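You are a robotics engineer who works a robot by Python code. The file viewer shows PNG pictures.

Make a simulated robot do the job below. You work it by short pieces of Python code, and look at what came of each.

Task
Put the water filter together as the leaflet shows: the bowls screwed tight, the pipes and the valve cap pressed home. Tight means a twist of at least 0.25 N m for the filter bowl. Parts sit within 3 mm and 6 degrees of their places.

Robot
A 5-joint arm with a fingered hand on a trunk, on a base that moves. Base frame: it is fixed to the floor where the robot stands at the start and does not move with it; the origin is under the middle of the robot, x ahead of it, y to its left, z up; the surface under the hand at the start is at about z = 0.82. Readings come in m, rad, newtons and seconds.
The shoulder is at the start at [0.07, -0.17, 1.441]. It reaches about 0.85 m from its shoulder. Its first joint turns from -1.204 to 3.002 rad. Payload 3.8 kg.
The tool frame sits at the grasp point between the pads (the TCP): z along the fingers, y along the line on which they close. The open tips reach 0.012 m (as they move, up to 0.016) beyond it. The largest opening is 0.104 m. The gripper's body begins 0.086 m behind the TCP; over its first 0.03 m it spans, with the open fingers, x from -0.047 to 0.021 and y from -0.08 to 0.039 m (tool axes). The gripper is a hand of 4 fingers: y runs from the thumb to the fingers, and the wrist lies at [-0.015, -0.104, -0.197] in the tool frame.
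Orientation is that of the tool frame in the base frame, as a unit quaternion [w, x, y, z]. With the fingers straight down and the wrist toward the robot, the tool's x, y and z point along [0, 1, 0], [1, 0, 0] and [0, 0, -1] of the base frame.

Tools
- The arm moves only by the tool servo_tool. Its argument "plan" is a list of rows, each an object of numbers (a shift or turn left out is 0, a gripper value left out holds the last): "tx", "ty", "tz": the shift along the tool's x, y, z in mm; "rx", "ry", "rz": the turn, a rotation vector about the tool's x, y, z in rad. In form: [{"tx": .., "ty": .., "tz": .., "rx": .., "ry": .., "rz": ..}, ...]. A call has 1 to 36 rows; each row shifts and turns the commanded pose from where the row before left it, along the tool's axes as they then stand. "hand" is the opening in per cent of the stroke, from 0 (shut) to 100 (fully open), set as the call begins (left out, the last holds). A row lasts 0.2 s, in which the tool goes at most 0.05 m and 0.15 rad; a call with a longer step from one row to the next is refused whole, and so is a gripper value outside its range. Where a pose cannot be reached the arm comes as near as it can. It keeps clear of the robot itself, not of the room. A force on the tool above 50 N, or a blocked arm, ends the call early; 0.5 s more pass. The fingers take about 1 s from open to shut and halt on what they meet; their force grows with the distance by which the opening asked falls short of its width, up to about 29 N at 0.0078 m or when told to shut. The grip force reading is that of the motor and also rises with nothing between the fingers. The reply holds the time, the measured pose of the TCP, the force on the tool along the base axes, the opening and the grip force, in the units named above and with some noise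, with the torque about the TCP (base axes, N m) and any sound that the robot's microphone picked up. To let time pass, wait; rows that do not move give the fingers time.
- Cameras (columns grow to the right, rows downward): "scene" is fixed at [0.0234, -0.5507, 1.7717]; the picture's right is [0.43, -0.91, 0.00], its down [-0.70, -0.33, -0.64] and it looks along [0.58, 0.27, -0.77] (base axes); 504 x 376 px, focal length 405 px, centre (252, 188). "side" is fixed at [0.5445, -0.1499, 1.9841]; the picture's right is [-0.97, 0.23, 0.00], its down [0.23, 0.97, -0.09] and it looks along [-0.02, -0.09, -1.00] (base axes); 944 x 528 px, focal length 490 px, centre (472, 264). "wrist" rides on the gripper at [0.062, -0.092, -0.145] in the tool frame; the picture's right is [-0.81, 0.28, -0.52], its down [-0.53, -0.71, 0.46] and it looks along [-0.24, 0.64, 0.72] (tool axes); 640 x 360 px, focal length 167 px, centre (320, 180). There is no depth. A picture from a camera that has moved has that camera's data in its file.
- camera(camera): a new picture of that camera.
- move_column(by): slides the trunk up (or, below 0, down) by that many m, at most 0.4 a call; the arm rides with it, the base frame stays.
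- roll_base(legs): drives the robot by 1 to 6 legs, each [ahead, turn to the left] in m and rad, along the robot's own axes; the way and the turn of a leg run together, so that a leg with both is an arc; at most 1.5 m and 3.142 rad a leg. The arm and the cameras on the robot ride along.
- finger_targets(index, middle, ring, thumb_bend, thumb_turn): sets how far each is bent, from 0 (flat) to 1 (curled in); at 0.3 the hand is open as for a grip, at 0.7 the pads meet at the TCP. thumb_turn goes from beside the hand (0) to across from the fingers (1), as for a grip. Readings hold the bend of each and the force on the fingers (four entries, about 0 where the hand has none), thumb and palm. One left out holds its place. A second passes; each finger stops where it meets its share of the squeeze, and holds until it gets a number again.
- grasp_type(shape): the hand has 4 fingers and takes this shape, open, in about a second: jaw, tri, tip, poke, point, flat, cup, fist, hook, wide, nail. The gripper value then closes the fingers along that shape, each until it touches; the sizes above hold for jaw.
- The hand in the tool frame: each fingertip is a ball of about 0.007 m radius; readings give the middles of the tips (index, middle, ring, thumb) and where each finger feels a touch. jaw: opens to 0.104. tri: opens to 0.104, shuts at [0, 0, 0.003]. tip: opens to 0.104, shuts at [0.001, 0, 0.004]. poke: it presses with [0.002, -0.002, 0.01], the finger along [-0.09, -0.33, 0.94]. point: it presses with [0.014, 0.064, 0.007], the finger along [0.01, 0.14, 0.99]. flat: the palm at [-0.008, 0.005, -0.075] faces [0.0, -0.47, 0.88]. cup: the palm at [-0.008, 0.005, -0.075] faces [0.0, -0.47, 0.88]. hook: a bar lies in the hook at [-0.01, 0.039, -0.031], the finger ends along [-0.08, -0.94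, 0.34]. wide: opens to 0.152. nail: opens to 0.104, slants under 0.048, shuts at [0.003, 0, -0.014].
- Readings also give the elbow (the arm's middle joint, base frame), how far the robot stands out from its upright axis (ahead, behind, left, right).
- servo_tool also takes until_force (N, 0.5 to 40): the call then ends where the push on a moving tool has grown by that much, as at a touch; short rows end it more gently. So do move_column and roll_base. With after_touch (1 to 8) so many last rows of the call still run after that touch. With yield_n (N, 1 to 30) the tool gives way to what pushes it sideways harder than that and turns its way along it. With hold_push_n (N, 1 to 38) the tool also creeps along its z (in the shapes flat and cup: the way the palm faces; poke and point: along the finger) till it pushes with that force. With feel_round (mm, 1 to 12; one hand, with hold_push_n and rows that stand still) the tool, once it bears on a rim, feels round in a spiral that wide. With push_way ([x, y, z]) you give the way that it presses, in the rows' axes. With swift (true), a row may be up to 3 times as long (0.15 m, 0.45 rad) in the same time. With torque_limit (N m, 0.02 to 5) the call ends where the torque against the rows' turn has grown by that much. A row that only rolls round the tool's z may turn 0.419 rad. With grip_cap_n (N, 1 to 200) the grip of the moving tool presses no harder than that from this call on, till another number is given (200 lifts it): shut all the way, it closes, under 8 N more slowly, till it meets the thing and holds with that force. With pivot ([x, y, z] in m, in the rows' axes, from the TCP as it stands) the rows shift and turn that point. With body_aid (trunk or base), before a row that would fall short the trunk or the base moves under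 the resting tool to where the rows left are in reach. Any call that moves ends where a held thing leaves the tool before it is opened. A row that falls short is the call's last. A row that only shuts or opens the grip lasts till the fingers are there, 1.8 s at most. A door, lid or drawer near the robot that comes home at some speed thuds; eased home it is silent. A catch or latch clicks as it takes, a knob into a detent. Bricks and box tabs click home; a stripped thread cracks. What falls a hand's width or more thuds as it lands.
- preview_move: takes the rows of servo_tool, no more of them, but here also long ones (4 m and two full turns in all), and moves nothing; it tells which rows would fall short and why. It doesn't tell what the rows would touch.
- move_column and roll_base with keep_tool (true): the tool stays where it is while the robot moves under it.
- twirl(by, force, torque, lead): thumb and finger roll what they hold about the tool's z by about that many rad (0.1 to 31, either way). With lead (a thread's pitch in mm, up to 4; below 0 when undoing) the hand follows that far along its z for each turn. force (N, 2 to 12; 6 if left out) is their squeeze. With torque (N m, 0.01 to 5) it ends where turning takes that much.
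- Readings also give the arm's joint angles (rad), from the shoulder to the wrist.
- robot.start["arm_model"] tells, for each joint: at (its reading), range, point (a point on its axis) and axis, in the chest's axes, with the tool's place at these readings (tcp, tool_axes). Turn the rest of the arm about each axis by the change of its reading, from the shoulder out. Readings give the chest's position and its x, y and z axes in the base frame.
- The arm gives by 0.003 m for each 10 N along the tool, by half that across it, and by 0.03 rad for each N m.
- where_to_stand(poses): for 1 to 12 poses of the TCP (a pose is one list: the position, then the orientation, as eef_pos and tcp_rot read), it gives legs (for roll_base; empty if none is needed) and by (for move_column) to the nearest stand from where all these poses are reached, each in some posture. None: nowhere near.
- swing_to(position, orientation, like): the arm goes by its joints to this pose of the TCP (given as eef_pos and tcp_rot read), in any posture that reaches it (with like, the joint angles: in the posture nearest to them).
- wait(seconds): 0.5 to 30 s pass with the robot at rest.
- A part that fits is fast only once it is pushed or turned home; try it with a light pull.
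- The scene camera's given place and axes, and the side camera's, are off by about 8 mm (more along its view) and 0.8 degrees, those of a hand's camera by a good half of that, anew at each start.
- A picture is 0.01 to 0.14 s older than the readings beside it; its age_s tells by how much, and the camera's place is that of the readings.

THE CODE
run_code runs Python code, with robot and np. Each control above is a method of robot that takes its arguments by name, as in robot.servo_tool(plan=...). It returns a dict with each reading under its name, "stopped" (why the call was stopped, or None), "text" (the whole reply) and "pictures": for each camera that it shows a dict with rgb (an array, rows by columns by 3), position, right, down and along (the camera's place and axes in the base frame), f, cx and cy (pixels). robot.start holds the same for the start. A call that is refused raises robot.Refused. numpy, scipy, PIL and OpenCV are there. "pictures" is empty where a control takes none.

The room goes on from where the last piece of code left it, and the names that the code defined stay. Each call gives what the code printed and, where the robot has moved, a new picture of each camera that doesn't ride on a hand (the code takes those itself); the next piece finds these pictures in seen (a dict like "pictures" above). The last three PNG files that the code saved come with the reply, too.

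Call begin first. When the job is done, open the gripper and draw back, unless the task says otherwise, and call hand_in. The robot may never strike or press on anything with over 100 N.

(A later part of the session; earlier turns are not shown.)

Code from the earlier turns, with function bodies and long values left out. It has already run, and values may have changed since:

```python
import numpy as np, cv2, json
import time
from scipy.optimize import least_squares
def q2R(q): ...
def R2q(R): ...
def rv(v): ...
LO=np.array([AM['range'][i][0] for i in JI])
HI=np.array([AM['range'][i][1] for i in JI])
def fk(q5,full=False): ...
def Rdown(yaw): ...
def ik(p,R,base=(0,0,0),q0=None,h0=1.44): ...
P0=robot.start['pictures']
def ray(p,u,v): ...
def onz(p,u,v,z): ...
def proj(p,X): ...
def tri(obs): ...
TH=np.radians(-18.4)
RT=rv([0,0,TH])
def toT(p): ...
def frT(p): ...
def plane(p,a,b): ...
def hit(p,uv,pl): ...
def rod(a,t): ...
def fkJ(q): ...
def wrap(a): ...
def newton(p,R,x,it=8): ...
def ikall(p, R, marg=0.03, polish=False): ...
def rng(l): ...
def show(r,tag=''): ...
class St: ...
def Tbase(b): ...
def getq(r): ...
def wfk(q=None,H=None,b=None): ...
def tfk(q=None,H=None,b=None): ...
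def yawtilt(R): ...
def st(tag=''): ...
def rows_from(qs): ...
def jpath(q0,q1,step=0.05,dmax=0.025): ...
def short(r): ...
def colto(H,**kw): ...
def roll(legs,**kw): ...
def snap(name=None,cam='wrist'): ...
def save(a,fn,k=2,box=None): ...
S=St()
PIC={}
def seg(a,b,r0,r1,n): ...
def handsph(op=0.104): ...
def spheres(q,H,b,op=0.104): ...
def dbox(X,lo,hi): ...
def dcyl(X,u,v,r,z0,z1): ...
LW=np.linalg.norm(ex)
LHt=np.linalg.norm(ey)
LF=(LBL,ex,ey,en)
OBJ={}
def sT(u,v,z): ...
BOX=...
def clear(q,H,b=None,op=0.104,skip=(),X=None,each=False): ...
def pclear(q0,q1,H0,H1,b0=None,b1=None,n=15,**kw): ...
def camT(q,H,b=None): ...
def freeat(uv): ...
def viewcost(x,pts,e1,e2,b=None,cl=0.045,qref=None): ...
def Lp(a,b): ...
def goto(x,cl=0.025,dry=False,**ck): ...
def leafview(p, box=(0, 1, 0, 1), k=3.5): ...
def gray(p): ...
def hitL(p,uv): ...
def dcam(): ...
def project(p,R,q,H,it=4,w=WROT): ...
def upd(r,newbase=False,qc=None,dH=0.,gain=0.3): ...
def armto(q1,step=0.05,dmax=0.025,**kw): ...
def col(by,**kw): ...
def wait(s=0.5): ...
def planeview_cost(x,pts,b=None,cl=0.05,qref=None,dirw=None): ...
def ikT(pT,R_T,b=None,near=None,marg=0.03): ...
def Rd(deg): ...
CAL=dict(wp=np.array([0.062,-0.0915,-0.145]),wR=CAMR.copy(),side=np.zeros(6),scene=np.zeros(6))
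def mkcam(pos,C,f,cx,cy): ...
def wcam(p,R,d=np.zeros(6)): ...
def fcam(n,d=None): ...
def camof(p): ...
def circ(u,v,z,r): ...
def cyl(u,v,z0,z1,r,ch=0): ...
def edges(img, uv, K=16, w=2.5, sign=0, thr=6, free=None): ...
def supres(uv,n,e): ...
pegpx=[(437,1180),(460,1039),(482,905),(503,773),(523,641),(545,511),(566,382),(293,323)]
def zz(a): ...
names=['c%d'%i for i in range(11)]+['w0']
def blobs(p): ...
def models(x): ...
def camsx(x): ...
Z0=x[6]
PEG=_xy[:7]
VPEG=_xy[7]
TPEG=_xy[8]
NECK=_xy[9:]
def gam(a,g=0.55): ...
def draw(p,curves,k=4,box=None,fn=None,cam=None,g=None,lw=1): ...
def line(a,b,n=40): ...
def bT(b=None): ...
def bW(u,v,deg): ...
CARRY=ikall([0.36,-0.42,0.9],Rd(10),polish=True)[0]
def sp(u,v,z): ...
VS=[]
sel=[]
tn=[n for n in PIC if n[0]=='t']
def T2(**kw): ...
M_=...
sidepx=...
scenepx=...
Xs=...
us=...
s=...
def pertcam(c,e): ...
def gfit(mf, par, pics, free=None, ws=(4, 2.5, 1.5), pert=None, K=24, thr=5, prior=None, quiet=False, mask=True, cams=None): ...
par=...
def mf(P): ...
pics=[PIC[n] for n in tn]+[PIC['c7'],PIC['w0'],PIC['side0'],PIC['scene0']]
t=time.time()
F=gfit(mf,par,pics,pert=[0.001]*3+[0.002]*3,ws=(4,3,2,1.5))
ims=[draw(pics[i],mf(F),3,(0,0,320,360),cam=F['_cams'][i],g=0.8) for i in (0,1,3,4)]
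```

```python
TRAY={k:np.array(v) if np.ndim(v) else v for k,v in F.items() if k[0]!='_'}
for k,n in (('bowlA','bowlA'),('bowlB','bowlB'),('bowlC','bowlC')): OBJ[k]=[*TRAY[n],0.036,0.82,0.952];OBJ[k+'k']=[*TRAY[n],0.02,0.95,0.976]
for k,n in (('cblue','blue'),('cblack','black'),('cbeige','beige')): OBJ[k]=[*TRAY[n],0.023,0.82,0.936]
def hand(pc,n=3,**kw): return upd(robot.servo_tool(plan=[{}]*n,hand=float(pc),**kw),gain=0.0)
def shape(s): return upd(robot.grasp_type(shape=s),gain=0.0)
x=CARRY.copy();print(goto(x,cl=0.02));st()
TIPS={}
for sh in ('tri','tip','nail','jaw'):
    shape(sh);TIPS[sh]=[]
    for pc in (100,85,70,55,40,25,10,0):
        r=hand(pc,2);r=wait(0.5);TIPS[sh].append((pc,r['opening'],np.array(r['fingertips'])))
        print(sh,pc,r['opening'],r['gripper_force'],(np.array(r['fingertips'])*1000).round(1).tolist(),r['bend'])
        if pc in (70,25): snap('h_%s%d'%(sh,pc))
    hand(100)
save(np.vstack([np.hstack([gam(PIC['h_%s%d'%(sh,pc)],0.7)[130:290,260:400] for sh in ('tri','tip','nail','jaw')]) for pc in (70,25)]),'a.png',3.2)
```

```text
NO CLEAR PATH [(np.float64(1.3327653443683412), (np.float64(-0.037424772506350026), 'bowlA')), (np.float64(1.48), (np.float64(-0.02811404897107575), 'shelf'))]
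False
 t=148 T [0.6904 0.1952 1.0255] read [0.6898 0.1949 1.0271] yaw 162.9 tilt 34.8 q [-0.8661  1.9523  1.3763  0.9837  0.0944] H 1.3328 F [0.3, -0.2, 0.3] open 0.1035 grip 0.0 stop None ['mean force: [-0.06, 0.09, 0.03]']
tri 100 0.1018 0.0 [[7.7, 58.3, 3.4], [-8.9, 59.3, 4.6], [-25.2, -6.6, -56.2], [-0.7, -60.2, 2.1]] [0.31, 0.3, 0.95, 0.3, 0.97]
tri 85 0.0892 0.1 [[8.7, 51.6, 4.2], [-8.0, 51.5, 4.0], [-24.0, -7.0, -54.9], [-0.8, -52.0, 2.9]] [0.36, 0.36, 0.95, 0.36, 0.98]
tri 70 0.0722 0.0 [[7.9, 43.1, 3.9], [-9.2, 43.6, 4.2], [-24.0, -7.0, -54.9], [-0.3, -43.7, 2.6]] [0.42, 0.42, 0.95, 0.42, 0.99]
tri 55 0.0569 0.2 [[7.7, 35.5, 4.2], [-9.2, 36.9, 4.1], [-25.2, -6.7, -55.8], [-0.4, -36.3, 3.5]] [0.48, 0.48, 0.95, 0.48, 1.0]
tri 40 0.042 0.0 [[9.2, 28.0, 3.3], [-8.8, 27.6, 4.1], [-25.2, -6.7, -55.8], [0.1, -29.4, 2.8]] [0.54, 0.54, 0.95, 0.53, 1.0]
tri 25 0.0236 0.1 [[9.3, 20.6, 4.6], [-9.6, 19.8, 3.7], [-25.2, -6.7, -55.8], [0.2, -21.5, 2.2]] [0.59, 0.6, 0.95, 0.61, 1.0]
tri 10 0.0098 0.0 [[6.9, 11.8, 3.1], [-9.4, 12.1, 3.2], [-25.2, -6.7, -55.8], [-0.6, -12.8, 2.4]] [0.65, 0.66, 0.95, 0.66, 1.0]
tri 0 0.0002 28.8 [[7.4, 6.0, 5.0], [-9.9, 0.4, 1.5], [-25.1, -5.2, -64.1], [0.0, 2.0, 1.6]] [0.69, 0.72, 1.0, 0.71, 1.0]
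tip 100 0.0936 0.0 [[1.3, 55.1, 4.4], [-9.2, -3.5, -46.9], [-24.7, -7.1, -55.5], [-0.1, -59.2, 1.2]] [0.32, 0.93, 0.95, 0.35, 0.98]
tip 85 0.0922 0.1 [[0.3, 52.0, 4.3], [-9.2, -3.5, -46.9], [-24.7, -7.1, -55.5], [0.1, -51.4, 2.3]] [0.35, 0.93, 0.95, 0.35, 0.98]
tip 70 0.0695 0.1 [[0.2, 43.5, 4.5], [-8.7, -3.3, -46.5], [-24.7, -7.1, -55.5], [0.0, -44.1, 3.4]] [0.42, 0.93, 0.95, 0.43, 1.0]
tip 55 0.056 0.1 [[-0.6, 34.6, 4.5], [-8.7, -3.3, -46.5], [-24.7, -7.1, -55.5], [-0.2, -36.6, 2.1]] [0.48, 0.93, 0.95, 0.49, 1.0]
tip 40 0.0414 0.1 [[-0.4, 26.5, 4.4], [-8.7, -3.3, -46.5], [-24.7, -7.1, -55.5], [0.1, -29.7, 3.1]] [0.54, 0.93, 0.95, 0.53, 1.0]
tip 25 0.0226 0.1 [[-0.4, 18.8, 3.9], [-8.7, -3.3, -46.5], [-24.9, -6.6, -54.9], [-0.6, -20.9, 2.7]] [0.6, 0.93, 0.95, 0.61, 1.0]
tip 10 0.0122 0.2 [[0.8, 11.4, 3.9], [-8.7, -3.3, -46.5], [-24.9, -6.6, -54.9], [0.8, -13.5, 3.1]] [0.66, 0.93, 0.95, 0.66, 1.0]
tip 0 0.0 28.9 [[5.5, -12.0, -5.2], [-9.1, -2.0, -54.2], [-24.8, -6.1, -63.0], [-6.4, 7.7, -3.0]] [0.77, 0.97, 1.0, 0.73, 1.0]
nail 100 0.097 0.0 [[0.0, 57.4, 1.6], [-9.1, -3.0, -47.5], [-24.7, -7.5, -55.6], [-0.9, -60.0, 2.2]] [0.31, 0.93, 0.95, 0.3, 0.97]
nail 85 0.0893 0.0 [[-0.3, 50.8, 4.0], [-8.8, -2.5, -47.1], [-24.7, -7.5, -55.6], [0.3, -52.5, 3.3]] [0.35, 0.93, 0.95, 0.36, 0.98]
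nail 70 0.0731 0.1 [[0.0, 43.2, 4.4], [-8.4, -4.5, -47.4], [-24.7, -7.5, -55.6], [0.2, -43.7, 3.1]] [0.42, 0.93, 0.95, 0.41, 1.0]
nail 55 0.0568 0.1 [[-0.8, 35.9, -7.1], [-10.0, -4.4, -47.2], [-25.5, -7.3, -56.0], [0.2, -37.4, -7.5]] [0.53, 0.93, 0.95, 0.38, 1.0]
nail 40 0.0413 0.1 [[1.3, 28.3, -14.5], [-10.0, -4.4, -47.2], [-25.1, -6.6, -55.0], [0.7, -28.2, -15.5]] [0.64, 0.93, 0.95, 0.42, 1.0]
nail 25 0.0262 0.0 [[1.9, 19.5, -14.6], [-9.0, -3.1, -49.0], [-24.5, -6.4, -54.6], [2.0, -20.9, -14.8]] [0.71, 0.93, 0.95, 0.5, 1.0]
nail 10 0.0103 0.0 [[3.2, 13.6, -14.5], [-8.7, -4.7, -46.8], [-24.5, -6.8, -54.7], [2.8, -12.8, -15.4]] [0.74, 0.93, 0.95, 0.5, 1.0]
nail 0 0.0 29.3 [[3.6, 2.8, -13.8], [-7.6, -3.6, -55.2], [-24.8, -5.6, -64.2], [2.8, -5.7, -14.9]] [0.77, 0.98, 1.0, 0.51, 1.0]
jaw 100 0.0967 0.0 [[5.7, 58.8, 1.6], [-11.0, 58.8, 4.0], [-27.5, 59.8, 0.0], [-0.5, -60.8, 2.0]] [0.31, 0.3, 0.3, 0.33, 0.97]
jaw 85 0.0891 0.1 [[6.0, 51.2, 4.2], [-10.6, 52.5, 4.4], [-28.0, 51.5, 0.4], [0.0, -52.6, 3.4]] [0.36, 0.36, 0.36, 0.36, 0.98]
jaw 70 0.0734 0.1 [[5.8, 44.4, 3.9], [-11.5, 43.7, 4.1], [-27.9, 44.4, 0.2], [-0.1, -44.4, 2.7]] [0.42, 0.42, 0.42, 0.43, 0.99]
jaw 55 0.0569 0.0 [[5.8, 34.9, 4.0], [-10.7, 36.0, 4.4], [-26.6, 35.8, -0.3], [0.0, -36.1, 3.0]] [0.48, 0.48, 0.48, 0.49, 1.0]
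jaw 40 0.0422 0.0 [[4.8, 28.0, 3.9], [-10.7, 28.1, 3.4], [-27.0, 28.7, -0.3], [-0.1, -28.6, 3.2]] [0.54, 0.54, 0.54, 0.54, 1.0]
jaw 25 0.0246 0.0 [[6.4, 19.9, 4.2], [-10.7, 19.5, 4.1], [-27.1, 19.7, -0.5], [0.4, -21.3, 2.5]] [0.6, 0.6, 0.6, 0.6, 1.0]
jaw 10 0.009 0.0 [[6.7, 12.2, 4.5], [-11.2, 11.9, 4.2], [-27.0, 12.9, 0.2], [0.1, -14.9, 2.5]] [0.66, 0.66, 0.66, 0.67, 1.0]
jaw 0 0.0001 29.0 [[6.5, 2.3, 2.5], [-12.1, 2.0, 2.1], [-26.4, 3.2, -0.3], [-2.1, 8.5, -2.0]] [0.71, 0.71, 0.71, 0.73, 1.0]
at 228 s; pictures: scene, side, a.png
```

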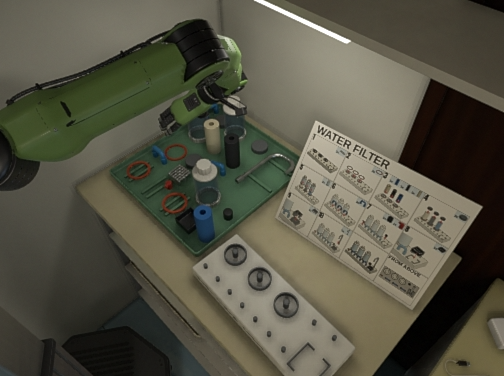

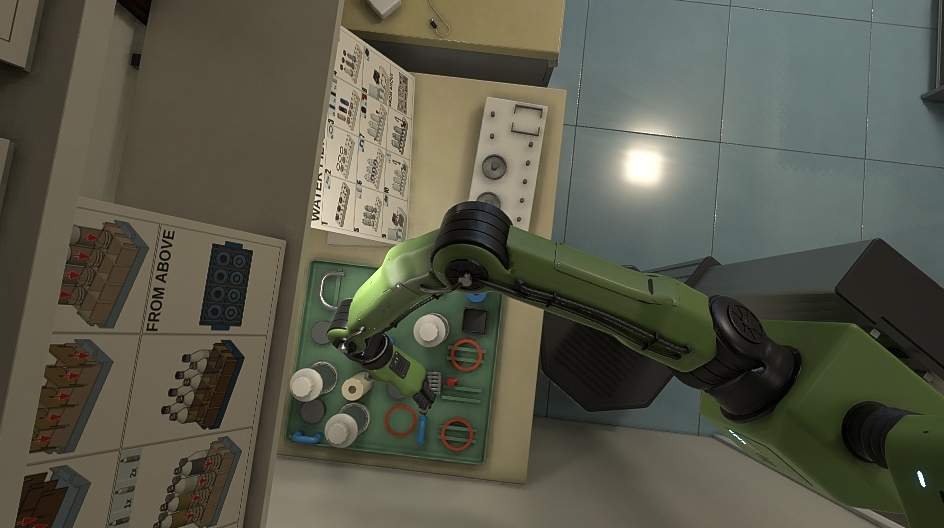

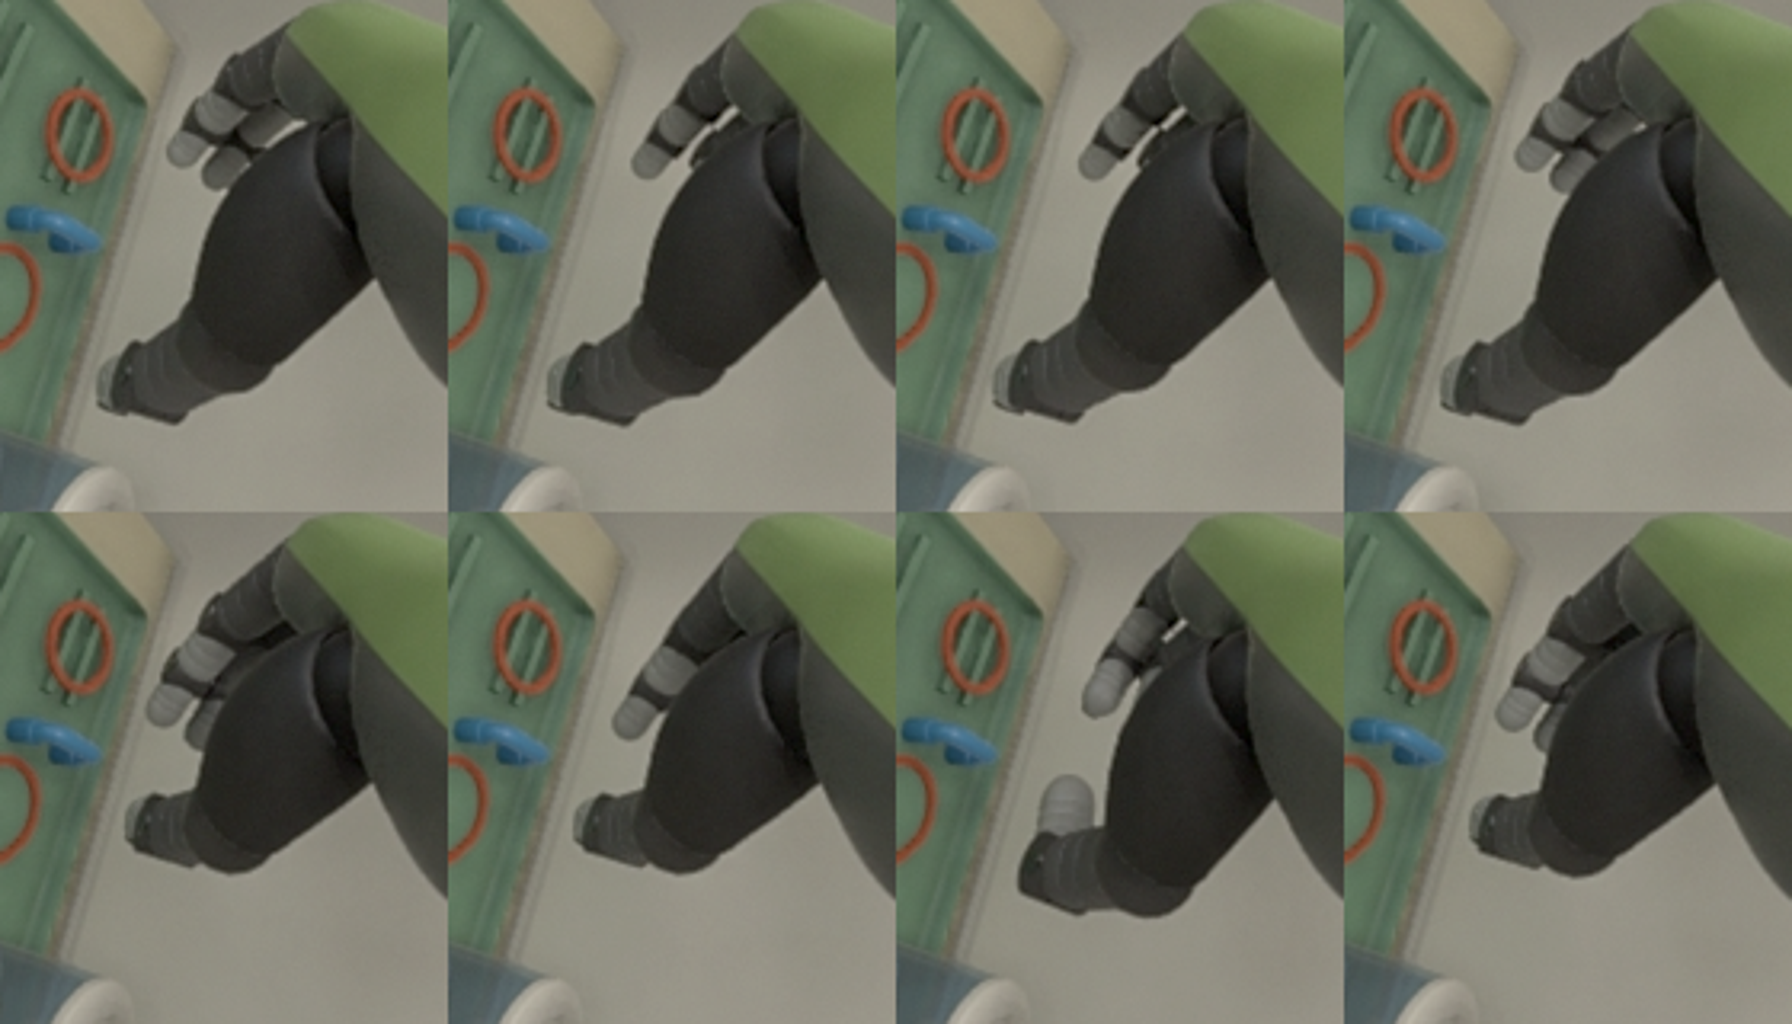

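```python
LIB3=r'''
import functools
@functools.lru_cache(None)
def handsph(op=0.104,sh='jaw'):
    o=op/2+0.007;L=[]
    xs={'jaw':[(0.006,0.008),(-0.011,-0.012),(-0.028,-0.033)],'tri':[(0.008,0.008),(-0.009,-0.012)],'tip':[(0.0,0.008)],'nail':[(0.0,0.008)]}[sh]
    for x,xb in xs:
        tip=np.array([x,o,0.004]);b=np.array([xb,0.033,-0.085]);m=(tip+b)/2+[0,0.018,0]
        L+=seg(tip,m,0.007,0.0095,6)+seg(m,b,0.0095,0.011,4)[1:]
    for xb in [0.008,-0.012,-0.033][len(xs):]:
        L+=seg([xb*0.8,-0.005,-0.05],[xb,0.028,-0.04],0.008,0.010,3)+seg([xb,0.028,-0.04],[xb,0.033,-0.085],0.010,0.011,3)
    tip=np.array([0,-o,0.003]);b=np.array([-0.003,-0.048,-0.10]);m=tip*0.6+b*0.4+[0,-0.004,0]
    L+=seg(tip,m,0.007,0.011,6)+seg(m,b,0.011,0.02,5)[1:]
    L+=seg([-0.013,0.003,-0.112],[-0.015,-0.07,-0.155],0.035,0.038,5)+seg([-0.015,-0.07,-0.155],[-0.015,-0.104,-0.197],0.038,0.05,3)[1:]
    L+=[np.array([0.064,-0.097,-0.152,0.025]),np.array([0.045,-0.11,-0.175,0.02]),np.array([0.02,-0.08,-0.165,0.02])]
    return np.array(L)
def spheres(q,H,b,op=None,sh=None,held=None):
    p,R,P=wfk(q,H,b);hs=handsph(round(S.op if op is None else op,3),S.sh if sh is None else sh)
    held=S.held if held is None else held
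    if held is not None and len(held): hs=np.r_[hs,held]
    A=np.c_[hs[:,:3]@R.T+p,hs[:,3]];t=np.linspace(0,1,7)[:,None]
    B=np.r_[np.c_[P[3]*(1-t)+P[2]*t,0.05+0.012*t],np.c_[P[2]*(1-t)+P[1]*t,0.062+0.023*t]]
    X=np.r_[A,B];X[:,:3]=X[:,:3]@RT;return X
def clear(q,H,b=None,op=None,sh=None,skip=(),X=None,each=False,held=None):
    if X is None: X=spheres(q,H,S.b if b is None else b,op,sh,held)
    r=X[:,3:];X=X[:,:3]
    nb=[n for n in BOX if n not in skip];B=np.array([BOX[n] for n in nb])
    d=np.maximum(B[None,:,0]-X[:,None],X[:,None]-B[None,:,1]);Db=(np.sqrt((np.maximum(d,0)**2).sum(2))+np.minimum(d.max(2),0)-r).min(0)
    no=[n for n in OBJ if n.split(':')[0] not in skip];O=np.array([OBJ[n] for n in no])
    d1=np.hypot(X[:,:1]-O[:,0],X[:,1:2]-O[:,1])-O[:,2];d2=np.maximum(O[:,3]-X[:,2:],X[:,2:]-O[:,4])
    Do=(np.hypot(np.maximum(d1,0),np.maximum(d2,0))+np.minimum(np.maximum(d1,d2),0)-r).min(0)
    Y=(X-LF[0])@np.array(LF[1:]).T;Dl=(dbox(Y,[0,0,-0.15],[LW,LHt,0])-r[:,0]).min()
    D=np.r_[Db,Do,Dl];N=nb+no+['leaf']
    if each: return {N[i]:round(float(D[i]),4) for i in np.argsort(D)[:each if each>1 else 5]}
    i=D.argmin();return round(float(D[i]),4),N[i]
def state(): return np.r_[S.q,S.H,S.b[2]]
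def bof(h): return np.array([S.b[0],S.b[1],h])
def sclear(s,**k): return clear(s[:5],s[5],bof(s[6]),**k)
def segok(a,b,cl,**k):
    L=np.abs(b-a)@[0.7,0.7,0.5,0.3,0.15,1,0.8];t=0.
    while True:
        c=sclear(a+(b-a)*t,**k)[0]
        if c<cl: return False
        if t>=1: return True
        t=min(1.,t+max(c-cl*0.5,0.008)/max(L,1e-6))
GRP=[slice(0,5),slice(5,6),slice(6,7)]
import itertools
def stair(a,b,order):
    L=[a]
    for g in order:
        if np.abs(L[-1][GRP[g]]-b[GRP[g]]).max()>1e-4:
            n=L[-1].copy();n[GRP[g]]=b[GRP[g]];L.append(n)
    return L
def conn(a,b,cl,ok=None,**k):
    done=set()
    for order in ([(1,0,2),(1,2,0),(0,1,2),(2,1,0),(0,2,1),(2,0,1)] if b[5]>a[5] else [(0,2,1),(2,0,1),(0,1,2),(2,1,0),(1,0,2),(1,2,0)]):
        L=stair(a,b,order);key=np.array(L).tobytes()
        if key in done: continue
        done.add(key)
        if all(sclear(s,**k)[0]>=cl for s in L) and all(segok(L[i],L[i+1],cl,**k) and (ok is None or ok(L[i],L[i+1])) for i in range(len(L)-1)): return L
def plan(goal,cl=0.02,start=None,tries=300,maxtilt=None,**k):
    a=state() if start is None else start;b=np.array(goal,float)
    if len(b)==6: b=np.r_[b,a[6]]
    ca,cb=sclear(a,**k),sclear(b,**k)
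    if min(ca[0],cb[0])<cl: print('ends too close',ca,cb);return None
    ok=None
    if maxtilt is not None:
        ok=lambda s,t: all(yawtilt(fkJ(s[:5]*(1-u)+t[:5]*u)[1])[1]<=maxtilt for u in (0.25,0.5,0.75,1))
    L=conn(a,b,cl,ok,**k)
    if L: return L
    for dh in (0.03,0.08,0.15,0.3):
        m=a.copy();m[5]=min(1.482,max(a[5],b[5])+dh);n=b.copy();n[5]=m[5]
        if segok(a,m,cl,**k) and segok(n,b,cl,**k):
            L=conn(m,n,cl,ok,**k)
            if L: return [a]+L+[b]
    rs=np.random.RandomState(0);best=None;nf=0
    for i in range(tries):
        t=rs.rand();m=a*(1-t)+b*t+rs.randn(7)*np.array([0.2,0.35,0.35,0.35,0.35,0.08,0.15*(abs(a[6]-b[6])>1e-3)])*rs.rand()*1.5
        m[:5]=np.clip(m[:5],LO+0.05,HI-0.05);m[5]=np.clip(m[5],1.0,1.482)
        if sclear(m,**k)[0]<cl or tfk(m[:5],m[5],(0,0,TH))[0][:2]@tfk(m[:5],m[5],(0,0,TH))[0][:2]<0.33**2: continue
        L1=conn(a,m,cl,ok,**k)
        if not L1: continue
        L2=conn(m,b,cl,ok,**k)
        if not L2: continue
        L=L1+L2[1:];c=np.abs(np.diff(L,axis=0)).sum(0)@[1,1,1,0.5,0.5,3,2]+0.2*len(L);nf+=1
        if best is None or c<best[0]: best=(c,L)
        if nf>=4: break
    return best[1] if best else None
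def turnto(h):
    d=wrap(h-S.b[2]);r=roll([[0,d]])
    if r['stopped']: st('ROLLSTOP');return False
    return True
def run(L,**kw):
    for a,b in zip(L[:-1],L[1:]):
        if np.abs(a[:5]-b[:5]).max()>1e-4:
            if not armto(b[:5],**kw): return False
        elif abs(a[5]-b[5])>1e-4:
            if colto(b[5])['stopped']: st('COLSTOP');return False
        elif abs(a[6]-b[6])>1e-4:
            if not turnto(b[6]): return False
    return True
def goto(x,cl=0.02,**k):
    L=plan(x,cl,**k)
    if L is None: print('NO PATH');return False
    return run(L)
def hand(pc,n=2,**kw):
    r=upd(robot.servo_tool(plan=[{}]*n,hand=float(pc),**kw),gain=0.0);S.op=max(pc*0.00104,r['opening']);return r
def shape(s):
    r=upd(robot.grasp_type(shape=s),gain=0.0);S.sh=s;S.op=0.104;return r
def hW(deg): return np.radians(deg)+TH
def tips(): return (np.array(S.r['fingertips'])*1000).round(1).tolist()
'''
exec(LIB3);S.op=0.104;S.sh='jaw';S.held=None
ZT=0.8255
BOX.pop('tray');BOX['plate']=([0.425,-0.475,0.8],[0.605,-0.065,Z0])
BOX['floor']=([0.495,-0.05,0.8],[0.965,0.38,ZT]);BOX['rimF']=([0.492,-0.04,0.8],[0.51,0.38,0.838]);BOX['rimB']=([0.948,-0.05,0.8],[0.966,0.38,0.838])
BOX['rimL']=([0.5,0.366,0.8],[0.965,0.384,0.838]);BOX['rimR']=([0.495,-0.052,0.8],[0.96,-0.034,0.838])
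for k in ('ringA','ringB'): OBJ[k]=[*TRAY[k],0.0365,0.82,0.838]
OBJ['ringC']=[*TRAY['ringC'],0.0365,0.82,0.83]
for k in ('disc1','disc2','disc3'): OBJ[k]=[*TRAY[k],0.0265,0.82,0.842]
OBJ['vcap']=[*TRAY['vcap'],0.014,0.82,0.851]
for i in range(3): OBJ['neck%d'%i]=[*NECK[i],0.029,0.85,0.873];OBJ['neck%d:s'%i]=[*NECK[i],0.007,0.85,0.886]
for i,p_ in enumerate(list(PEG)+[VPEG,TPEG]): OBJ['peg%d'%i]=[*p_,0.005,0.85,0.874]
# pipes, inlet, grid, drip tray, tap by hand-picked points
def T3(**kw):
    return tri([(F['_cams'][tn.index(n)],u/3-.5,v/3-.5) for n,(u,v) in kw.items()])
print(T3(t5=(480,515),t1=(710,580),t0=(1095-960,655)),T3(t5=(350,572),t7=(1378-960,660)))
print(T3(t5=(742,368),t1=(752,357),t0=(1520-960,315)),T3(t1=(790,320),t0=(1620-960,310)))
print(T3(t5=(556,228),t1=(605,374),t7=(1700-960,460)),T3(t5=(535,176),t7=(1702-960,437),t1=(572,355)))
print('grid',T3(t5=(502,278),t1=(616,442),t0=(962-960,301),t7=(1660-960,478)),T3(t5=(646,291),t1=(675,377),t0=(1324-960,271),t7=(1727-960,505)),T3(t5=(652,403),t0=(1392-960,436),t7=(1701-960,586)),T3(t5=(528,404),t1=(686,503),t0=(1147-960,505),t7=(1625-960,561)))
cs=fcam('side')
for n,uv,z in [('pipe3a',(150,968),.836),('pipe3b',(250,977),.836),('pipe1a',(606,505),.836),('pipe1b',(636,600),.836),('pipe2a',(771,893),.836),('pipe2b',(757,1008),.836),('dt',(975,338),.845),('dt',(1093,350),.845),('dt',(1080,473),.845),('dt',(958,460),.845),('tap0',(618,373),.84),('tapb',(300,338),.84),('taptop',(255,250),.84),('tapb2',(300,170),.84),('tapend',(375,168),.84)]: print(n,sp(*uv,z))
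```

```text
(array([0.7244, 0.165 , 0.8307]), [[-0.8, -0.1], [-0.2, 0.1], [2.6, -0.4]]) (array([0.744 , 0.1231, 0.8296]), [[-0.6, -0.2], [0.3, 0.3]])
(array([0.6485, 0.2931, 0.8294]), [[0.5, -0.1], [-1.1, -0.2], [1.1, 1.6]]) (array([0.6503, 0.3378, 0.8315]), [[-0.9, 0.1], [1.5, 0.8]])
(array([0.5963, 0.2011, 0.8474]), [[0.0, -1.3], [-0.2, 0.9], [0.3, 0.6]]) (array([0.5816, 0.196 , 0.8472]), [[0.2, 0.3], [0.5, 0.2], [-0.8, 0.3]])
grid (array([0.6202, 0.1821, 0.8482]), [[0.6, 0.2], [0.5, 0.1], [-3.0, -0.9], [-0.2, -0.1]]) (array([0.6148, 0.2278, 0.8548]), [[-2.5, -0.7], [0.7, -0.9], [-3.2, -1.0], [1.1, 1.1]]) (array([0.6667, 0.2328, 0.851 ]), [[-0.2, -0.1], [-0.2, -0.1], [0.2, 0.1]]) (array([0.6702, 0.1854, 0.8462]), [[0.4, 0.4], [0.7, 0.1], [-1.0, -1.2], [-0.4, -0.5]])
pipe3a [0.9285 0.3503 0.836 ]
pipe3b [0.8824 0.3502 0.836 ]
pipe1a [0.7421 0.1226 0.836 ]
pipe1b [0.7238 0.1648 0.836 ]
pipe2a [0.6483 0.2915 0.836 ]
pipe2b [0.6497 0.3433 0.836 ]
dt [0.5779 0.03   0.845 ]
dt [0.5227 0.0306 0.845 ]
dt [0.5238 0.0876 0.845 ]
dt [0.5806 0.0867 0.845 ]
tap0 [0.7423 0.0611 0.84  ]
tapb [0.8918 0.0582 0.84  ]
taptop [0.9174 0.0193 0.84  ]
tapb2 [ 0.9007 -0.0199  0.84  ]
tapend [ 0.8658 -0.024   0.84  ]
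at 228 s; pictures: none, as the robot has not moved
```

```python
def addline(n,a,b,r,z0,z1,step=0.006):
    a=np.array(a[:2]);b=np.array(b[:2]);m=int(np.linalg.norm(b-a)/step)+2
    for i,p_ in enumerate(np.linspace(a,b,m)): OBJ['%s:%d'%(n,i)]=[*p_,r,z0,z1]
def rem(n):
    for k in [k for k in OBJ if k.split(':')[0]==n]: OBJ.pop(k)
    BOX.pop(n,None)
for i,(a,b) in enumerate([((892,538),(1080,557)),((885,589),(1075,608)),((846,932),(1035,950)),((840,992),(1030,1010)),((866,733),(1058,752)),((861,787),(1053,806))]):
    a=sp(*a,.833);b=sp(*b,.833);print(a,b);BOX['rail%d'%i]=([b[0],min(a[1],b[1])-0.003,0.8],[a[0],max(a[1],b[1])+0.003,0.8335])
PIPE={'pipe1':np.array([[0.7435,0.1230],[0.7243,0.1645]]),'pipe2':np.array([[0.6485,0.2928],[0.6502,0.3378]]),'pipe3':np.array([[0.8828,0.350],[0.928,0.350]])}
for k,v in PIPE.items(): addline(k,v[0],v[1],0.009,0.82,0.868,0.012)
OBJ['red']=[0.5963,0.2011,0.011,0.82,0.853];OBJ['red:s']=[0.584,0.197,0.005,0.82,0.853]
BOX['grid']=([0.614,0.181,0.8],[0.671,0.234,0.856]);BOX['dtray']=([0.522,0.03,0.8],[0.581,0.088,0.846])
addline('tap',(0.742,0.061),(0.892,0.058),0.008,0.82,0.848,0.012);addline('tap:b',(0.917,0.045),(0.915,-0.01),0.008,0.82,0.848,0.012);addline('tap:c',(0.905,-0.022),(0.866,-0.024),0.008,0.82,0.848,0.012)
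def jm(x): return min((x[:5]-LO).min(),(HI-x[:5]).min())
def solve(pT,R,heads,up=0.0,**k):
    # all IK solutions over base headings (deg, table frame); gives (clearance,name,state)
    out=[]
    for h in heads:
        b=bof(hW(h));Rb,tb=Tbase(b)
        for x in ikall(Rb.T@(frT(pT)-tb),Rb.T@RT@R,0.06):
            if x[5]+up>1.485: continue
            c=clear(x[:5],x[5],b,**k);out.append((c[0],c[1],np.r_[x,b[2]]))
    return out
def survey(pT,yaws,heads=range(0,110,6),up=0.1,Rf=None,**k):
    res={}
    for y in yaws:
        L=solve(pT,(Rf or Rd)(y),heads,up,**k)
        if not L: continue
        res[y]=L;c=max(L,key=lambda t:t[0]);hs=sorted({round(np.degrees(l[2][6]-TH)) for l in L if l[0]>c[0]-0.001})
        print(y,c[0],c[1],'heads',hs[0],hs[-1],len(hs),'H %.2f-%.2f'%(min(l[2][5] for l in L),max(l[2][5] for l in L)))
    return res
print(bT())
_=survey([*TRAY['ringA'],0.8385],range(-30,180,10),up=0.15,op=0.086,sh='tri',skip=('floor','ringA','table'))
```

```text
[0.6082 0.1261 0.833 ] [0.52  0.127 0.833]
[0.6092 0.1498 0.833 ] [0.5203 0.1506 0.833 ]
[0.6125 0.3066 0.833 ] [0.5251 0.3069 0.833 ]
[0.6127 0.3336 0.833 ] [0.525  0.3338 0.833 ]
[0.6118 0.2162 0.833 ] [0.5224 0.2168 0.833 ]
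[0.6118 0.2408 0.833 ] [0.5226 0.2415 0.833 ]
[ 0.0642  0.089  54.2946]
-30 -0.0076 bowlA heads 60 60 1 H 1.29-1.29
-20 -0.0085 bowlA heads 54 60 2 H 1.24-1.30
-10 -0.0047 bowlA heads 48 60 3 H 1.20-1.31
0 -0.001 rimF heads 42 60 4 H 1.18-1.32
10 -0.003 rail0 heads 36 66 5 H 1.19-1.33
20 -0.0042 rail0 heads 30 60 2 H 1.27-1.31
30 -0.0018 rail1 heads 12 60 5 H 1.20-1.31
40 0.0034 red heads 36 60 5 H 1.15-1.32
50 -0.0029 red heads 36 60 5 H 1.14-1.33
60 -0.0051 red:s heads 36 60 5 H 1.13-1.33
70 -0.0047 dtray heads 36 60 5 H 1.13-1.33
80 -0.007 dtray heads 36 60 5 H 1.12-1.32
90 -0.0077 dtray heads 36 60 5 H 1.11-1.32
100 -0.0069 dtray heads 36 60 5 H 1.10-1.31
110 -0.008 bowlAk heads 36 60 5 H 0.84-1.30
120 -0.0157 bowlAk heads 36 54 4 H 0.90-1.26
130 -0.0191 bowlAk heads 42 48 2 H 0.77-1.22
140 -0.019 bowlAk heads 42 48 2 H 0.79-1.21
150 -0.0155 bowlAk heads 42 42 1 H 1.15-1.15
160 -0.0077 bowlAk heads 42 42 1 H 1.15-1.15
at 228 s; pictures: none, as the robot has not moved
```

```python
print('A');_=survey([*TRAY['ringA'],0.839],range(30,62,4),up=0.15,op=0.083,sh='tri',skip=('floor','ringA','table'))
print('B');_=survey([*TRAY['ringB'],0.839],range(0,180,10),up=0.15,op=0.086,sh='tri',skip=('floor','ringB','table'))
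print('C');_=survey([*TRAY['ringC'],0.8365],range(-30,180,10),up=0.15,op=0.083,sh='tri',skip=('floor','ringC','table'))
for i in range(3):
    print('neck',i);_=survey([*NECK[i],0.874],range(-30,70,20),heads=range(-30,70,6),up=0.1,op=0.086,sh='tri',skip=('plate','table'))
```

```text
A
30 -0.0031 rail1 heads 12 60 5 H 1.20-1.31
34 -0.0015 rail1 heads 6 60 6 H 1.19-1.31
38 0.0012 rail1 heads 36 60 5 H 1.16-1.32
42 0.0025 red heads 36 60 5 H 1.15-1.32
46 -0.0 red heads 36 60 5 H 1.14-1.33
50 -0.0018 red heads 36 60 5 H 1.14-1.33
54 -0.0027 red heads 36 60 5 H 1.14-1.33
58 -0.0031 red:s heads 36 60 5 H 1.14-1.33
B
0 0.0016 rail2 heads 72 72 1 H 1.28-1.28
10 -0.0026 rail2 heads 66 72 2 H 1.25-1.31
20 -0.0033 rail2 heads 60 66 2 H 1.24-1.31
30 -0.0007 rail3 heads 54 90 2 H 1.28-1.33
40 0.0005 rail3 heads 84 84 1 H 1.32-1.32
50 -0.0028 rimL heads 24 78 6 H 1.21-1.33
60 -0.0068 rimL heads 54 78 5 H 1.14-1.30
70 -0.0092 rimL heads 54 78 5 H 1.12-1.31
80 -0.0099 rimL heads 54 78 5 H 1.11-1.31
90 -0.0095 rimL heads 54 78 5 H 1.09-1.31
100 -0.0099 rimL heads 54 78 5 H 1.07-1.30
110 -0.0095 rimL heads 54 84 6 H 1.03-1.33
120 -0.0072 rimL heads 60 84 5 H 1.13-1.32
130 -0.0035 rimL heads 60 84 5 H 0.76-1.31
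140 0.0008 rail3 heads 60 78 4 H 0.80-1.27
150 -0.0047 rail3 heads 60 72 3 H 0.84-1.23
160 -0.0019 rail3 heads 60 66 2 H 0.86-1.17
170 -0.0045 rail3 heads 60 66 2 H 1.06-1.17
C
-30 -0.0109 pipe2:3 heads 66 66 1 H 1.21-1.21
-20 -0.0117 pipe2:2 heads 66 66 1 H 1.27-1.27
-10 -0.0118 pipe2:2 heads 60 66 2 H 1.19-1.32
0 -0.0138 pipe2:1 heads 60 60 1 H 1.28-1.28
10 -0.0136 pipe2:0 heads 54 54 1 H 1.28-1.28
20 -0.0076 pipe2:0 heads 42 48 2 H 1.12-1.33
30 -0.0419 rimF heads 18 18 1 H 0.75-0.75
40 0.0102 pipe2:0 heads 18 84 3 H 0.92-1.32
50 0.0127 bowlC heads 54 84 6 H 1.16-1.33
60 0.0092 rimL heads 54 84 6 H 1.13-1.33
70 0.0068 rimL heads 48 84 7 H 0.99-1.33
80 0.0003 disc2 heads 54 84 6 H 1.07-1.32
90 -0.0038 disc2 heads 54 90 7 H 1.03-1.33
100 -0.0043 disc2 heads 54 96 8 H 0.84-1.33
110 -0.0011 disc2 heads 60 108 9 H 1.07-1.32
120 0.0019 pipe2:4 heads 60 108 9 H 0.81-1.29
130 -0.0074 pipe2:4 heads 60 108 9 H 0.76-1.26
140 -0.0099 pipe2:3 heads 66 78 3 H 0.80-1.18
150 -0.0127 pipe2:3 heads 66 72 2 H 0.84-1.12
160 -0.0151 pipe2:2 heads 66 66 1 H 1.03-1.03
170 -0.0165 bowlCk heads 66 66 1 H 1.04-1.04
neck 0
-30 0.0139 neck0 heads 12 30 4 H 1.22-1.38
-10 0.0139 neck0 heads 0 36 2 H 1.35-1.37
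10 0.0139 neck0 heads 6 30 5 H 1.18-1.34
30 0.0139 neck0 heads 6 30 5 H 1.15-1.35
50 0.014 neck0 heads 6 36 6 H 1.13-1.38
neck 1
-30 0.0139 neck1 heads 0 6 2 H 1.31-1.38
-10 0.014 neck1 heads -24 24 3 H 1.28-1.33
10 0.0139 neck1 heads 0 24 5 H 1.18-1.36
30 0.014 neck1 heads -6 24 6 H 1.03-1.35
50 0.0136 neck0 heads 0 30 6 H 1.12-1.37
neck 2
-30 0.014 neck2 heads -18 -18 1 H 1.34-1.34
-10 0.0139 neck2 heads -6 18 5 H 1.21-1.34
10 0.0139 neck2 heads -6 18 5 H 1.16-1.35
30 0.014 neck2 heads -6 24 6 H 1.12-1.37
50 0.0137 neck1 heads -6 30 7 H 0.85-1.37
at 228 s; pictures: none, as the robot has not moved
```

```python
best=[]
for h in (54.29,):
  for yw in range(0,360,15):
    for sg in (1,-1):
        z=np.array([np.cos(np.radians(yw)),np.sin(np.radians(yw)),0]);x=np.array([0,0,sg*1.]);R=np.array([x,np.cross(z,x),z]).T
        for pz in (1.62,):
          for pu in (0.5,0.55,0.6):
            for pv in (0,0.06,0.12):
              for c,n,s in solve([pu,pv,pz],R,[h]):
                if c>0.06: best.append((c,yw,sg,pu,pv,s))
print(len(best))
for b in best[:20]: print(b)
```

```text
42
(0.1894, 45, -1, 0.5, 0, array([0.77  , 2.4955, 1.0286, 1.4244, 1.1237, 1.1628, 0.6264]))
(0.1894, 45, -1, 0.5, 0.06, array([0.7797, 2.5002, 1.2543, 1.2066, 1.1312, 1.1713, 0.6264]))
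(0.1894, 45, -1, 0.5, 0.12, array([0.7765, 2.4986, 1.4735, 0.9847, 1.1287, 1.192 , 0.6264]))
(0.1393, 45, -1, 0.55, 0, array([0.667 , 2.4379, 0.9025, 1.4701, 1.0374, 1.1677, 0.6264]))
(0.1393, 45, -1, 0.55, 0.06, array([0.6771, 2.4442, 1.1273, 1.253 , 1.0465, 1.1724, 0.6264]))
(0.1393, 45, -1, 0.55, 0.12, array([0.674 , 2.4423, 1.3429, 1.035 , 1.0437, 1.1896, 0.6264]))
(0.0893, 45, -1, 0.6, 0, array([0.5736, 2.3729, 0.7934, 1.51  , 0.9471, 1.1826, 0.6264]))
(0.0893, 45, -1, 0.6, 0.06, array([0.5845, 2.3812, 1.0181, 1.2932, 0.9584, 1.1836, 0.6264]))
(0.0893, 45, -1, 0.6, 0.12, array([0.5819, 2.3792, 1.2316, 1.0777, 0.9556, 1.1981, 0.6264]))
(0.1806, 60, -1, 0.5, 0, array([0.9147, 2.2804, 1.181 , 1.496 , 1.0895, 1.2239, 0.6264]))
(0.1806, 60, -1, 0.5, 0.06, array([0.8936, 2.2722, 1.3684, 1.2949, 1.0715, 1.228 , 0.6264]))
(0.1806, 60, -1, 0.5, 0.12, array([0.8594, 2.2582, 1.5491, 1.0924, 1.0418, 1.2428, 0.6264]))
(0.1306, 60, -1, 0.55, 0, array([0.8031, 2.2332, 1.0419, 1.5644, 0.9912, 1.2312, 0.6264]))
(0.1306, 60, -1, 0.55, 0.06, array([0.7872, 2.2256, 1.2345, 1.362 , 0.9765, 1.2331, 0.6264]))
(0.1306, 60, -1, 0.55, 0.12, array([0.7571, 2.2108, 1.417 , 1.1614, 0.9483, 1.2463, 0.6264]))
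(0.0806, 60, -1, 0.6, 0, array([0.6948, 2.1775, 0.9089, 1.6331, 0.8877, 1.2492, 0.6264]))
(0.0806, 60, -1, 0.6, 0.06, array([0.6845, 2.1716, 1.1083, 1.4279, 0.8774, 1.2484, 0.6264]))
(0.0806, 60, -1, 0.6, 0.12, array([0.6586, 2.1566, 1.2939, 1.2278, 0.8512, 1.26  , 0.6264]))
(0.1404, 75, -1, 0.5, 0, array([1.0222, 2.0655, 1.2422, 1.6173, 1.0939, 1.2752, 0.6264]))
(0.1404, 75, -1, 0.5, 0.06, array([0.9701, 2.0516, 1.4027, 1.4324, 1.0458, 1.2752, 0.6264]))
at 228 s; pictures: none, as the robot has not moved
```

```python
s=[b for b in best if b[1]==60 and b[3]==0.55 and b[4]==0.06][0][5].copy();s[6]=S.b[2];s[5]+=0.06
L=plan(s,0.03);print(np.array(L))
ok=run(L);st()
ims=[]
if ok:
    pT,RT_=tfk();cs=fcam('side')
    for sh,pcs in (('tri',(100,80,52,25)),('tip',(45,15)),('nail',(40,15))):
        shape(sh)
        for pc in pcs:
            hand(pc);wait(0.5);p=snap('prof_%s%d'%(sh,pc),cam='side')
            yy,zz_=np.meshgrid(np.arange(-0.1,0.09,0.0004),np.arange(-0.15,0.03,0.0004))
            X=pT+yy[...,None]*RT_[:,1]+zz_[...,None]*RT_[:,2];uv=proj(cs,X.reshape(-1,3)).reshape(*yy.shape,2).astype(np.float32)
            im=cv2.remap(gam(p,0.7),uv[...,0],uv[...,1],cv2.INTER_CUBIC)
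            for k in range(0,475,25):
                im[::5,k]=(255,255,0) if k!=250 else (255,0,0)
            for k in range(0,450,25): im[k,::5]=(255,255,0) if k!=375 else (255,0,0)
            for t_ in np.array(S.r['fingertips']): cv2.circle(im,(int((t_[1]+0.1)/0.0004),int((t_[2]+0.15)/0.0004)),17,(0,255,255),1)
            ims.append(im)
    save(np.vstack([np.hstack(ims[:4]),np.hstack(ims[4:])]),'a.png',1)
    shape('tri')
```

```text
None
Traceback (most recent call last):
  File "code31", line 4, in <module>
    ok=run(L);st()
TypeError: 'NoneType' object is not subscriptable
at 228 s; pictures: none, as the robot has not moved
```

```python
plan0=plan
WT=np.array([0.7,0.7,0.5,0.3,0.15,1.5,0.8])
def selfok(s):
    p,R,J,P=fkJ(s[:5]);c=p+R@CAL['wp']
    return min(np.hypot(p[0],p[1]),np.hypot(*P[3][:2]),np.hypot(*c[:2]))>0.28
def rrt(a,b,cl,ok=None,iters=1500,**k):
    rs=np.random.RandomState(1);T=[[(a,-1)],[(b,-1)]];rot=abs(a[6]-b[6])>1e-3
    lo=np.r_[np.maximum(LO+0.05,np.minimum(a,b)[:5]-0.7),max(0.95,min(a[5],b[5])-0.2),min(a[6],b[6])-0.2*rot]
    hi=np.r_[np.minimum(HI-0.05,np.maximum(a,b)[:5]+0.7),1.482,max(a[6],b[6])+0.2*rot]
    def path(t,i):
        L=[]
        while i>=0: L.append(t[i][0]);i=t[i][1]
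        return L
    for it in range(iters):
        A,B=T[it%2],T[1-it%2];m=rs.uniform(lo,hi);i=int(np.argmin([np.linalg.norm((n[0]-m)*WT) for n in A]))
        g=GRP[rs.choice([0,0,1,2] if rot else [0,0,1])];n=A[i][0].copy();d=(m-n);sc_=min(1,rs.uniform(0.04,0.3)/(np.linalg.norm((d*WT)[g])+1e-9));n[g]+=d[g]*sc_
        if not selfok(n) or not segok(A[i][0],n,cl,**k) or (ok and not ok(A[i][0],n)): continue
        A.append((n,i));j=int(np.argmin([np.linalg.norm((x[0]-n)*WT) for x in B]))
        C=conn(n,B[j][0],cl,ok,**k)
        if C:
            L=path(A,len(A)-1)[::-1]+C[1:]+path(B,j)[1:]
            if it%2: L=L[::-1]
            i=0
            while i<len(L)-2:
                for j in range(len(L)-1,i+1,-1):
                    C=conn(L[i],L[j],cl,ok,**k)
                    if C and len(C)-1<j-i: L=L[:i]+C+L[j+1:];break
                i+=1
            return L
def plan(goal,cl=0.02,start=None,maxtilt=None,**k):
    a=state() if start is None else start;b=np.array(goal,float)
    if len(b)==6: b=np.r_[b,a[6]]
    if min(sclear(a,**k)[0],sclear(b,**k)[0])<cl: print('ends too close',sclear(a,**k),sclear(b,**k));return None
    L=plan0(b,cl,a,60,maxtilt,**k)
    if L: return L
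    ok=None if maxtilt is None else (lambda s,t: all(yawtilt(fkJ(s[:5]*(1-u)+t[:5]*u)[1])[1]<=maxtilt for u in (0.25,0.5,0.75,1)))
    return rrt(a,b,cl,ok,**k)
print(sclear(state(),each=True));t=time.time()
L=plan(s,0.03);print(np.array(L),time.time()-t)
if L:
    for a in L: print(tfk(a[:5],a[5],bof(a[6]))[0],sclear(a))
```

```text
{'shelf': 0.0611, 'cbeige': 0.0949, 'cblack': 0.0954, 'bowlA': 0.1014, 'bowlAk': 0.1019}
[[-0.8661  1.9523  1.3763  0.9837  0.0944  1.3328  0.6265]
 [-0.6333  1.9133  1.4166  1.0523  0.0473  1.3328  0.6265]
 [-0.6333  1.9133  1.4166  1.0523  0.0473  1.2054  0.6265]
 [-0.2876  2.1744  1.5937  0.7473  0.8093  1.2054  0.6265]
 [-0.2876  2.1744  1.5937  0.7473  0.8093  1.1113  0.6265]
 [ 0.3093  2.3021  1.5251  1.3054  1.0639  1.1113  0.6265]
 [ 0.3093  2.3021  1.5251  1.3054  1.0639  1.2931  0.6265]
 [ 0.7872  2.2256  1.2345  1.362   0.9765  1.2931  0.6265]] 5.929791212081909
[0.6897 0.1953 1.0255] (0.0611, 'shelf')
[0.693  0.2421 1.1132] (0.0338, 'shelf')
[0.693  0.2421 0.9858] (0.0514, 'cbeige')
[0.6904 0.3267 1.1599] (0.0302, 'shelf')
[0.6904 0.3267 1.0658] (0.0314, 'wallL')
[0.5652 0.2314 1.3114] (0.0889, 'shelf')
[0.5652 0.2314 1.4932] (0.0889, 'shelf')
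[0.5498 0.0601 1.6801] (0.1306, 'shelf')
at 228 s; pictures: none, as the robot has not moved
```

```python
print(tri([(camof(PIC['c2']),540,50),(camof(PIC['c6']),485,20),(camof(PIC['c1']),397,80)]))
print(tri([(camof(PIC['c2']),624,150),(camof(PIC['c6']),500,102),(camof(PIC['c1']),450,101)]))
s2=s.copy()
for cl in (0.055,0.045):
    L=plan(s2,cl)
    if L: break
print(cl)
for a in L: print(a,tfk(a[:5],a[5],bof(a[6]))[0],sclear(a))
```

```text
(array([ 1.0358, -0.0291,  1.3058]), [[-1.1, 0.1], [1.1, -0.2], [-0.0, 0.3]])
(array([ 0.9591, -0.2792,  1.2983]), [[-1.7, -32.0], [-6.1, 17.0], [1.2, 7.0]])
0.055
[-0.8661  1.9523  1.3763  0.9837  0.0944  1.3328  0.6265] [0.6897 0.1953 1.0255] (0.0611, 'shelf')
[-0.8661  1.9523  1.3763  0.9837  0.0944  1.338   0.6265] [0.6897 0.1953 1.0308] (0.0575, 'shelf')
[-0.6521  1.9653  2.039   1.66    0.6746  1.338   0.6265] [0.3691 0.1356 1.2077] (0.115, 'shelf')
[-0.1155  2.3814  1.7347  1.3274  0.3798  1.338   0.6265] [0.529  0.2884 1.354 ] (0.0693, 'shelf')
[0.7872 2.2256 1.2345 1.362  0.9765 1.338  0.6265] [0.5498 0.0601 1.725 ] (0.1306, 'shelf')
[0.7872 2.2256 1.2345 1.362  0.9765 1.2931 0.6265] [0.5498 0.0601 1.6801] (0.1306, 'shelf')
at 228 s; pictures: none, as the robot has not moved
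```

```python
ok=run(L);st()
ims=[]
if ok:
    pT,RT_=tfk();cs=fcam('side')
    for sh,pcs in (('tri',(100,80,52,25)),('tip',(45,15)),('nail',(40,15))):
        shape(sh)
        for pc in pcs:
            hand(pc);wait(0.5);p=snap('prof_%s%d'%(sh,pc),cam='side')
            yy,zz_=np.meshgrid(np.arange(475)*0.0004-0.1,np.arange(450)*0.0004-0.15)
            X=pT+yy[...,None]*RT_[:,1]+zz_[...,None]*RT_[:,2];uv=proj(cs,X.reshape(-1,3)).reshape(*yy.shape,2).astype(np.float32)
            im=cv2.remap(gam(p,0.7),uv[...,0],uv[...,1],cv2.INTER_CUBIC)
            for k in range(0,475,25):
                im[::5,k]=(255,255,0) if k!=250 else (255,0,0)
            for k in range(0,450,25): im[k,::5]=(255,255,0) if k!=375 else (255,0,0)
            for t_ in np.array(S.r['fingertips']): cv2.circle(im,(int((t_[1]+0.1)/0.0004),int((t_[2]+0.15)/0.0004)),17,(0,255,255),1)
            ims.append(im)
    save(np.vstack([np.hstack(ims[:4]),np.hstack(ims[4:])]),'a.png',1)
    shape('tri')
```

```text
t=242 T [0.5497 0.0603 1.6801] read [0.5498 0.0605 1.6798] yaw 150.0 tilt 90.0 q [0.7875 2.2261 1.2358 1.3613 0.9769] H 1.2931 F [-0.4, -0.3, -1.0] open 0.0988 grip 0.0 stop None
at 261 s; pictures: scene, side, a.png
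```

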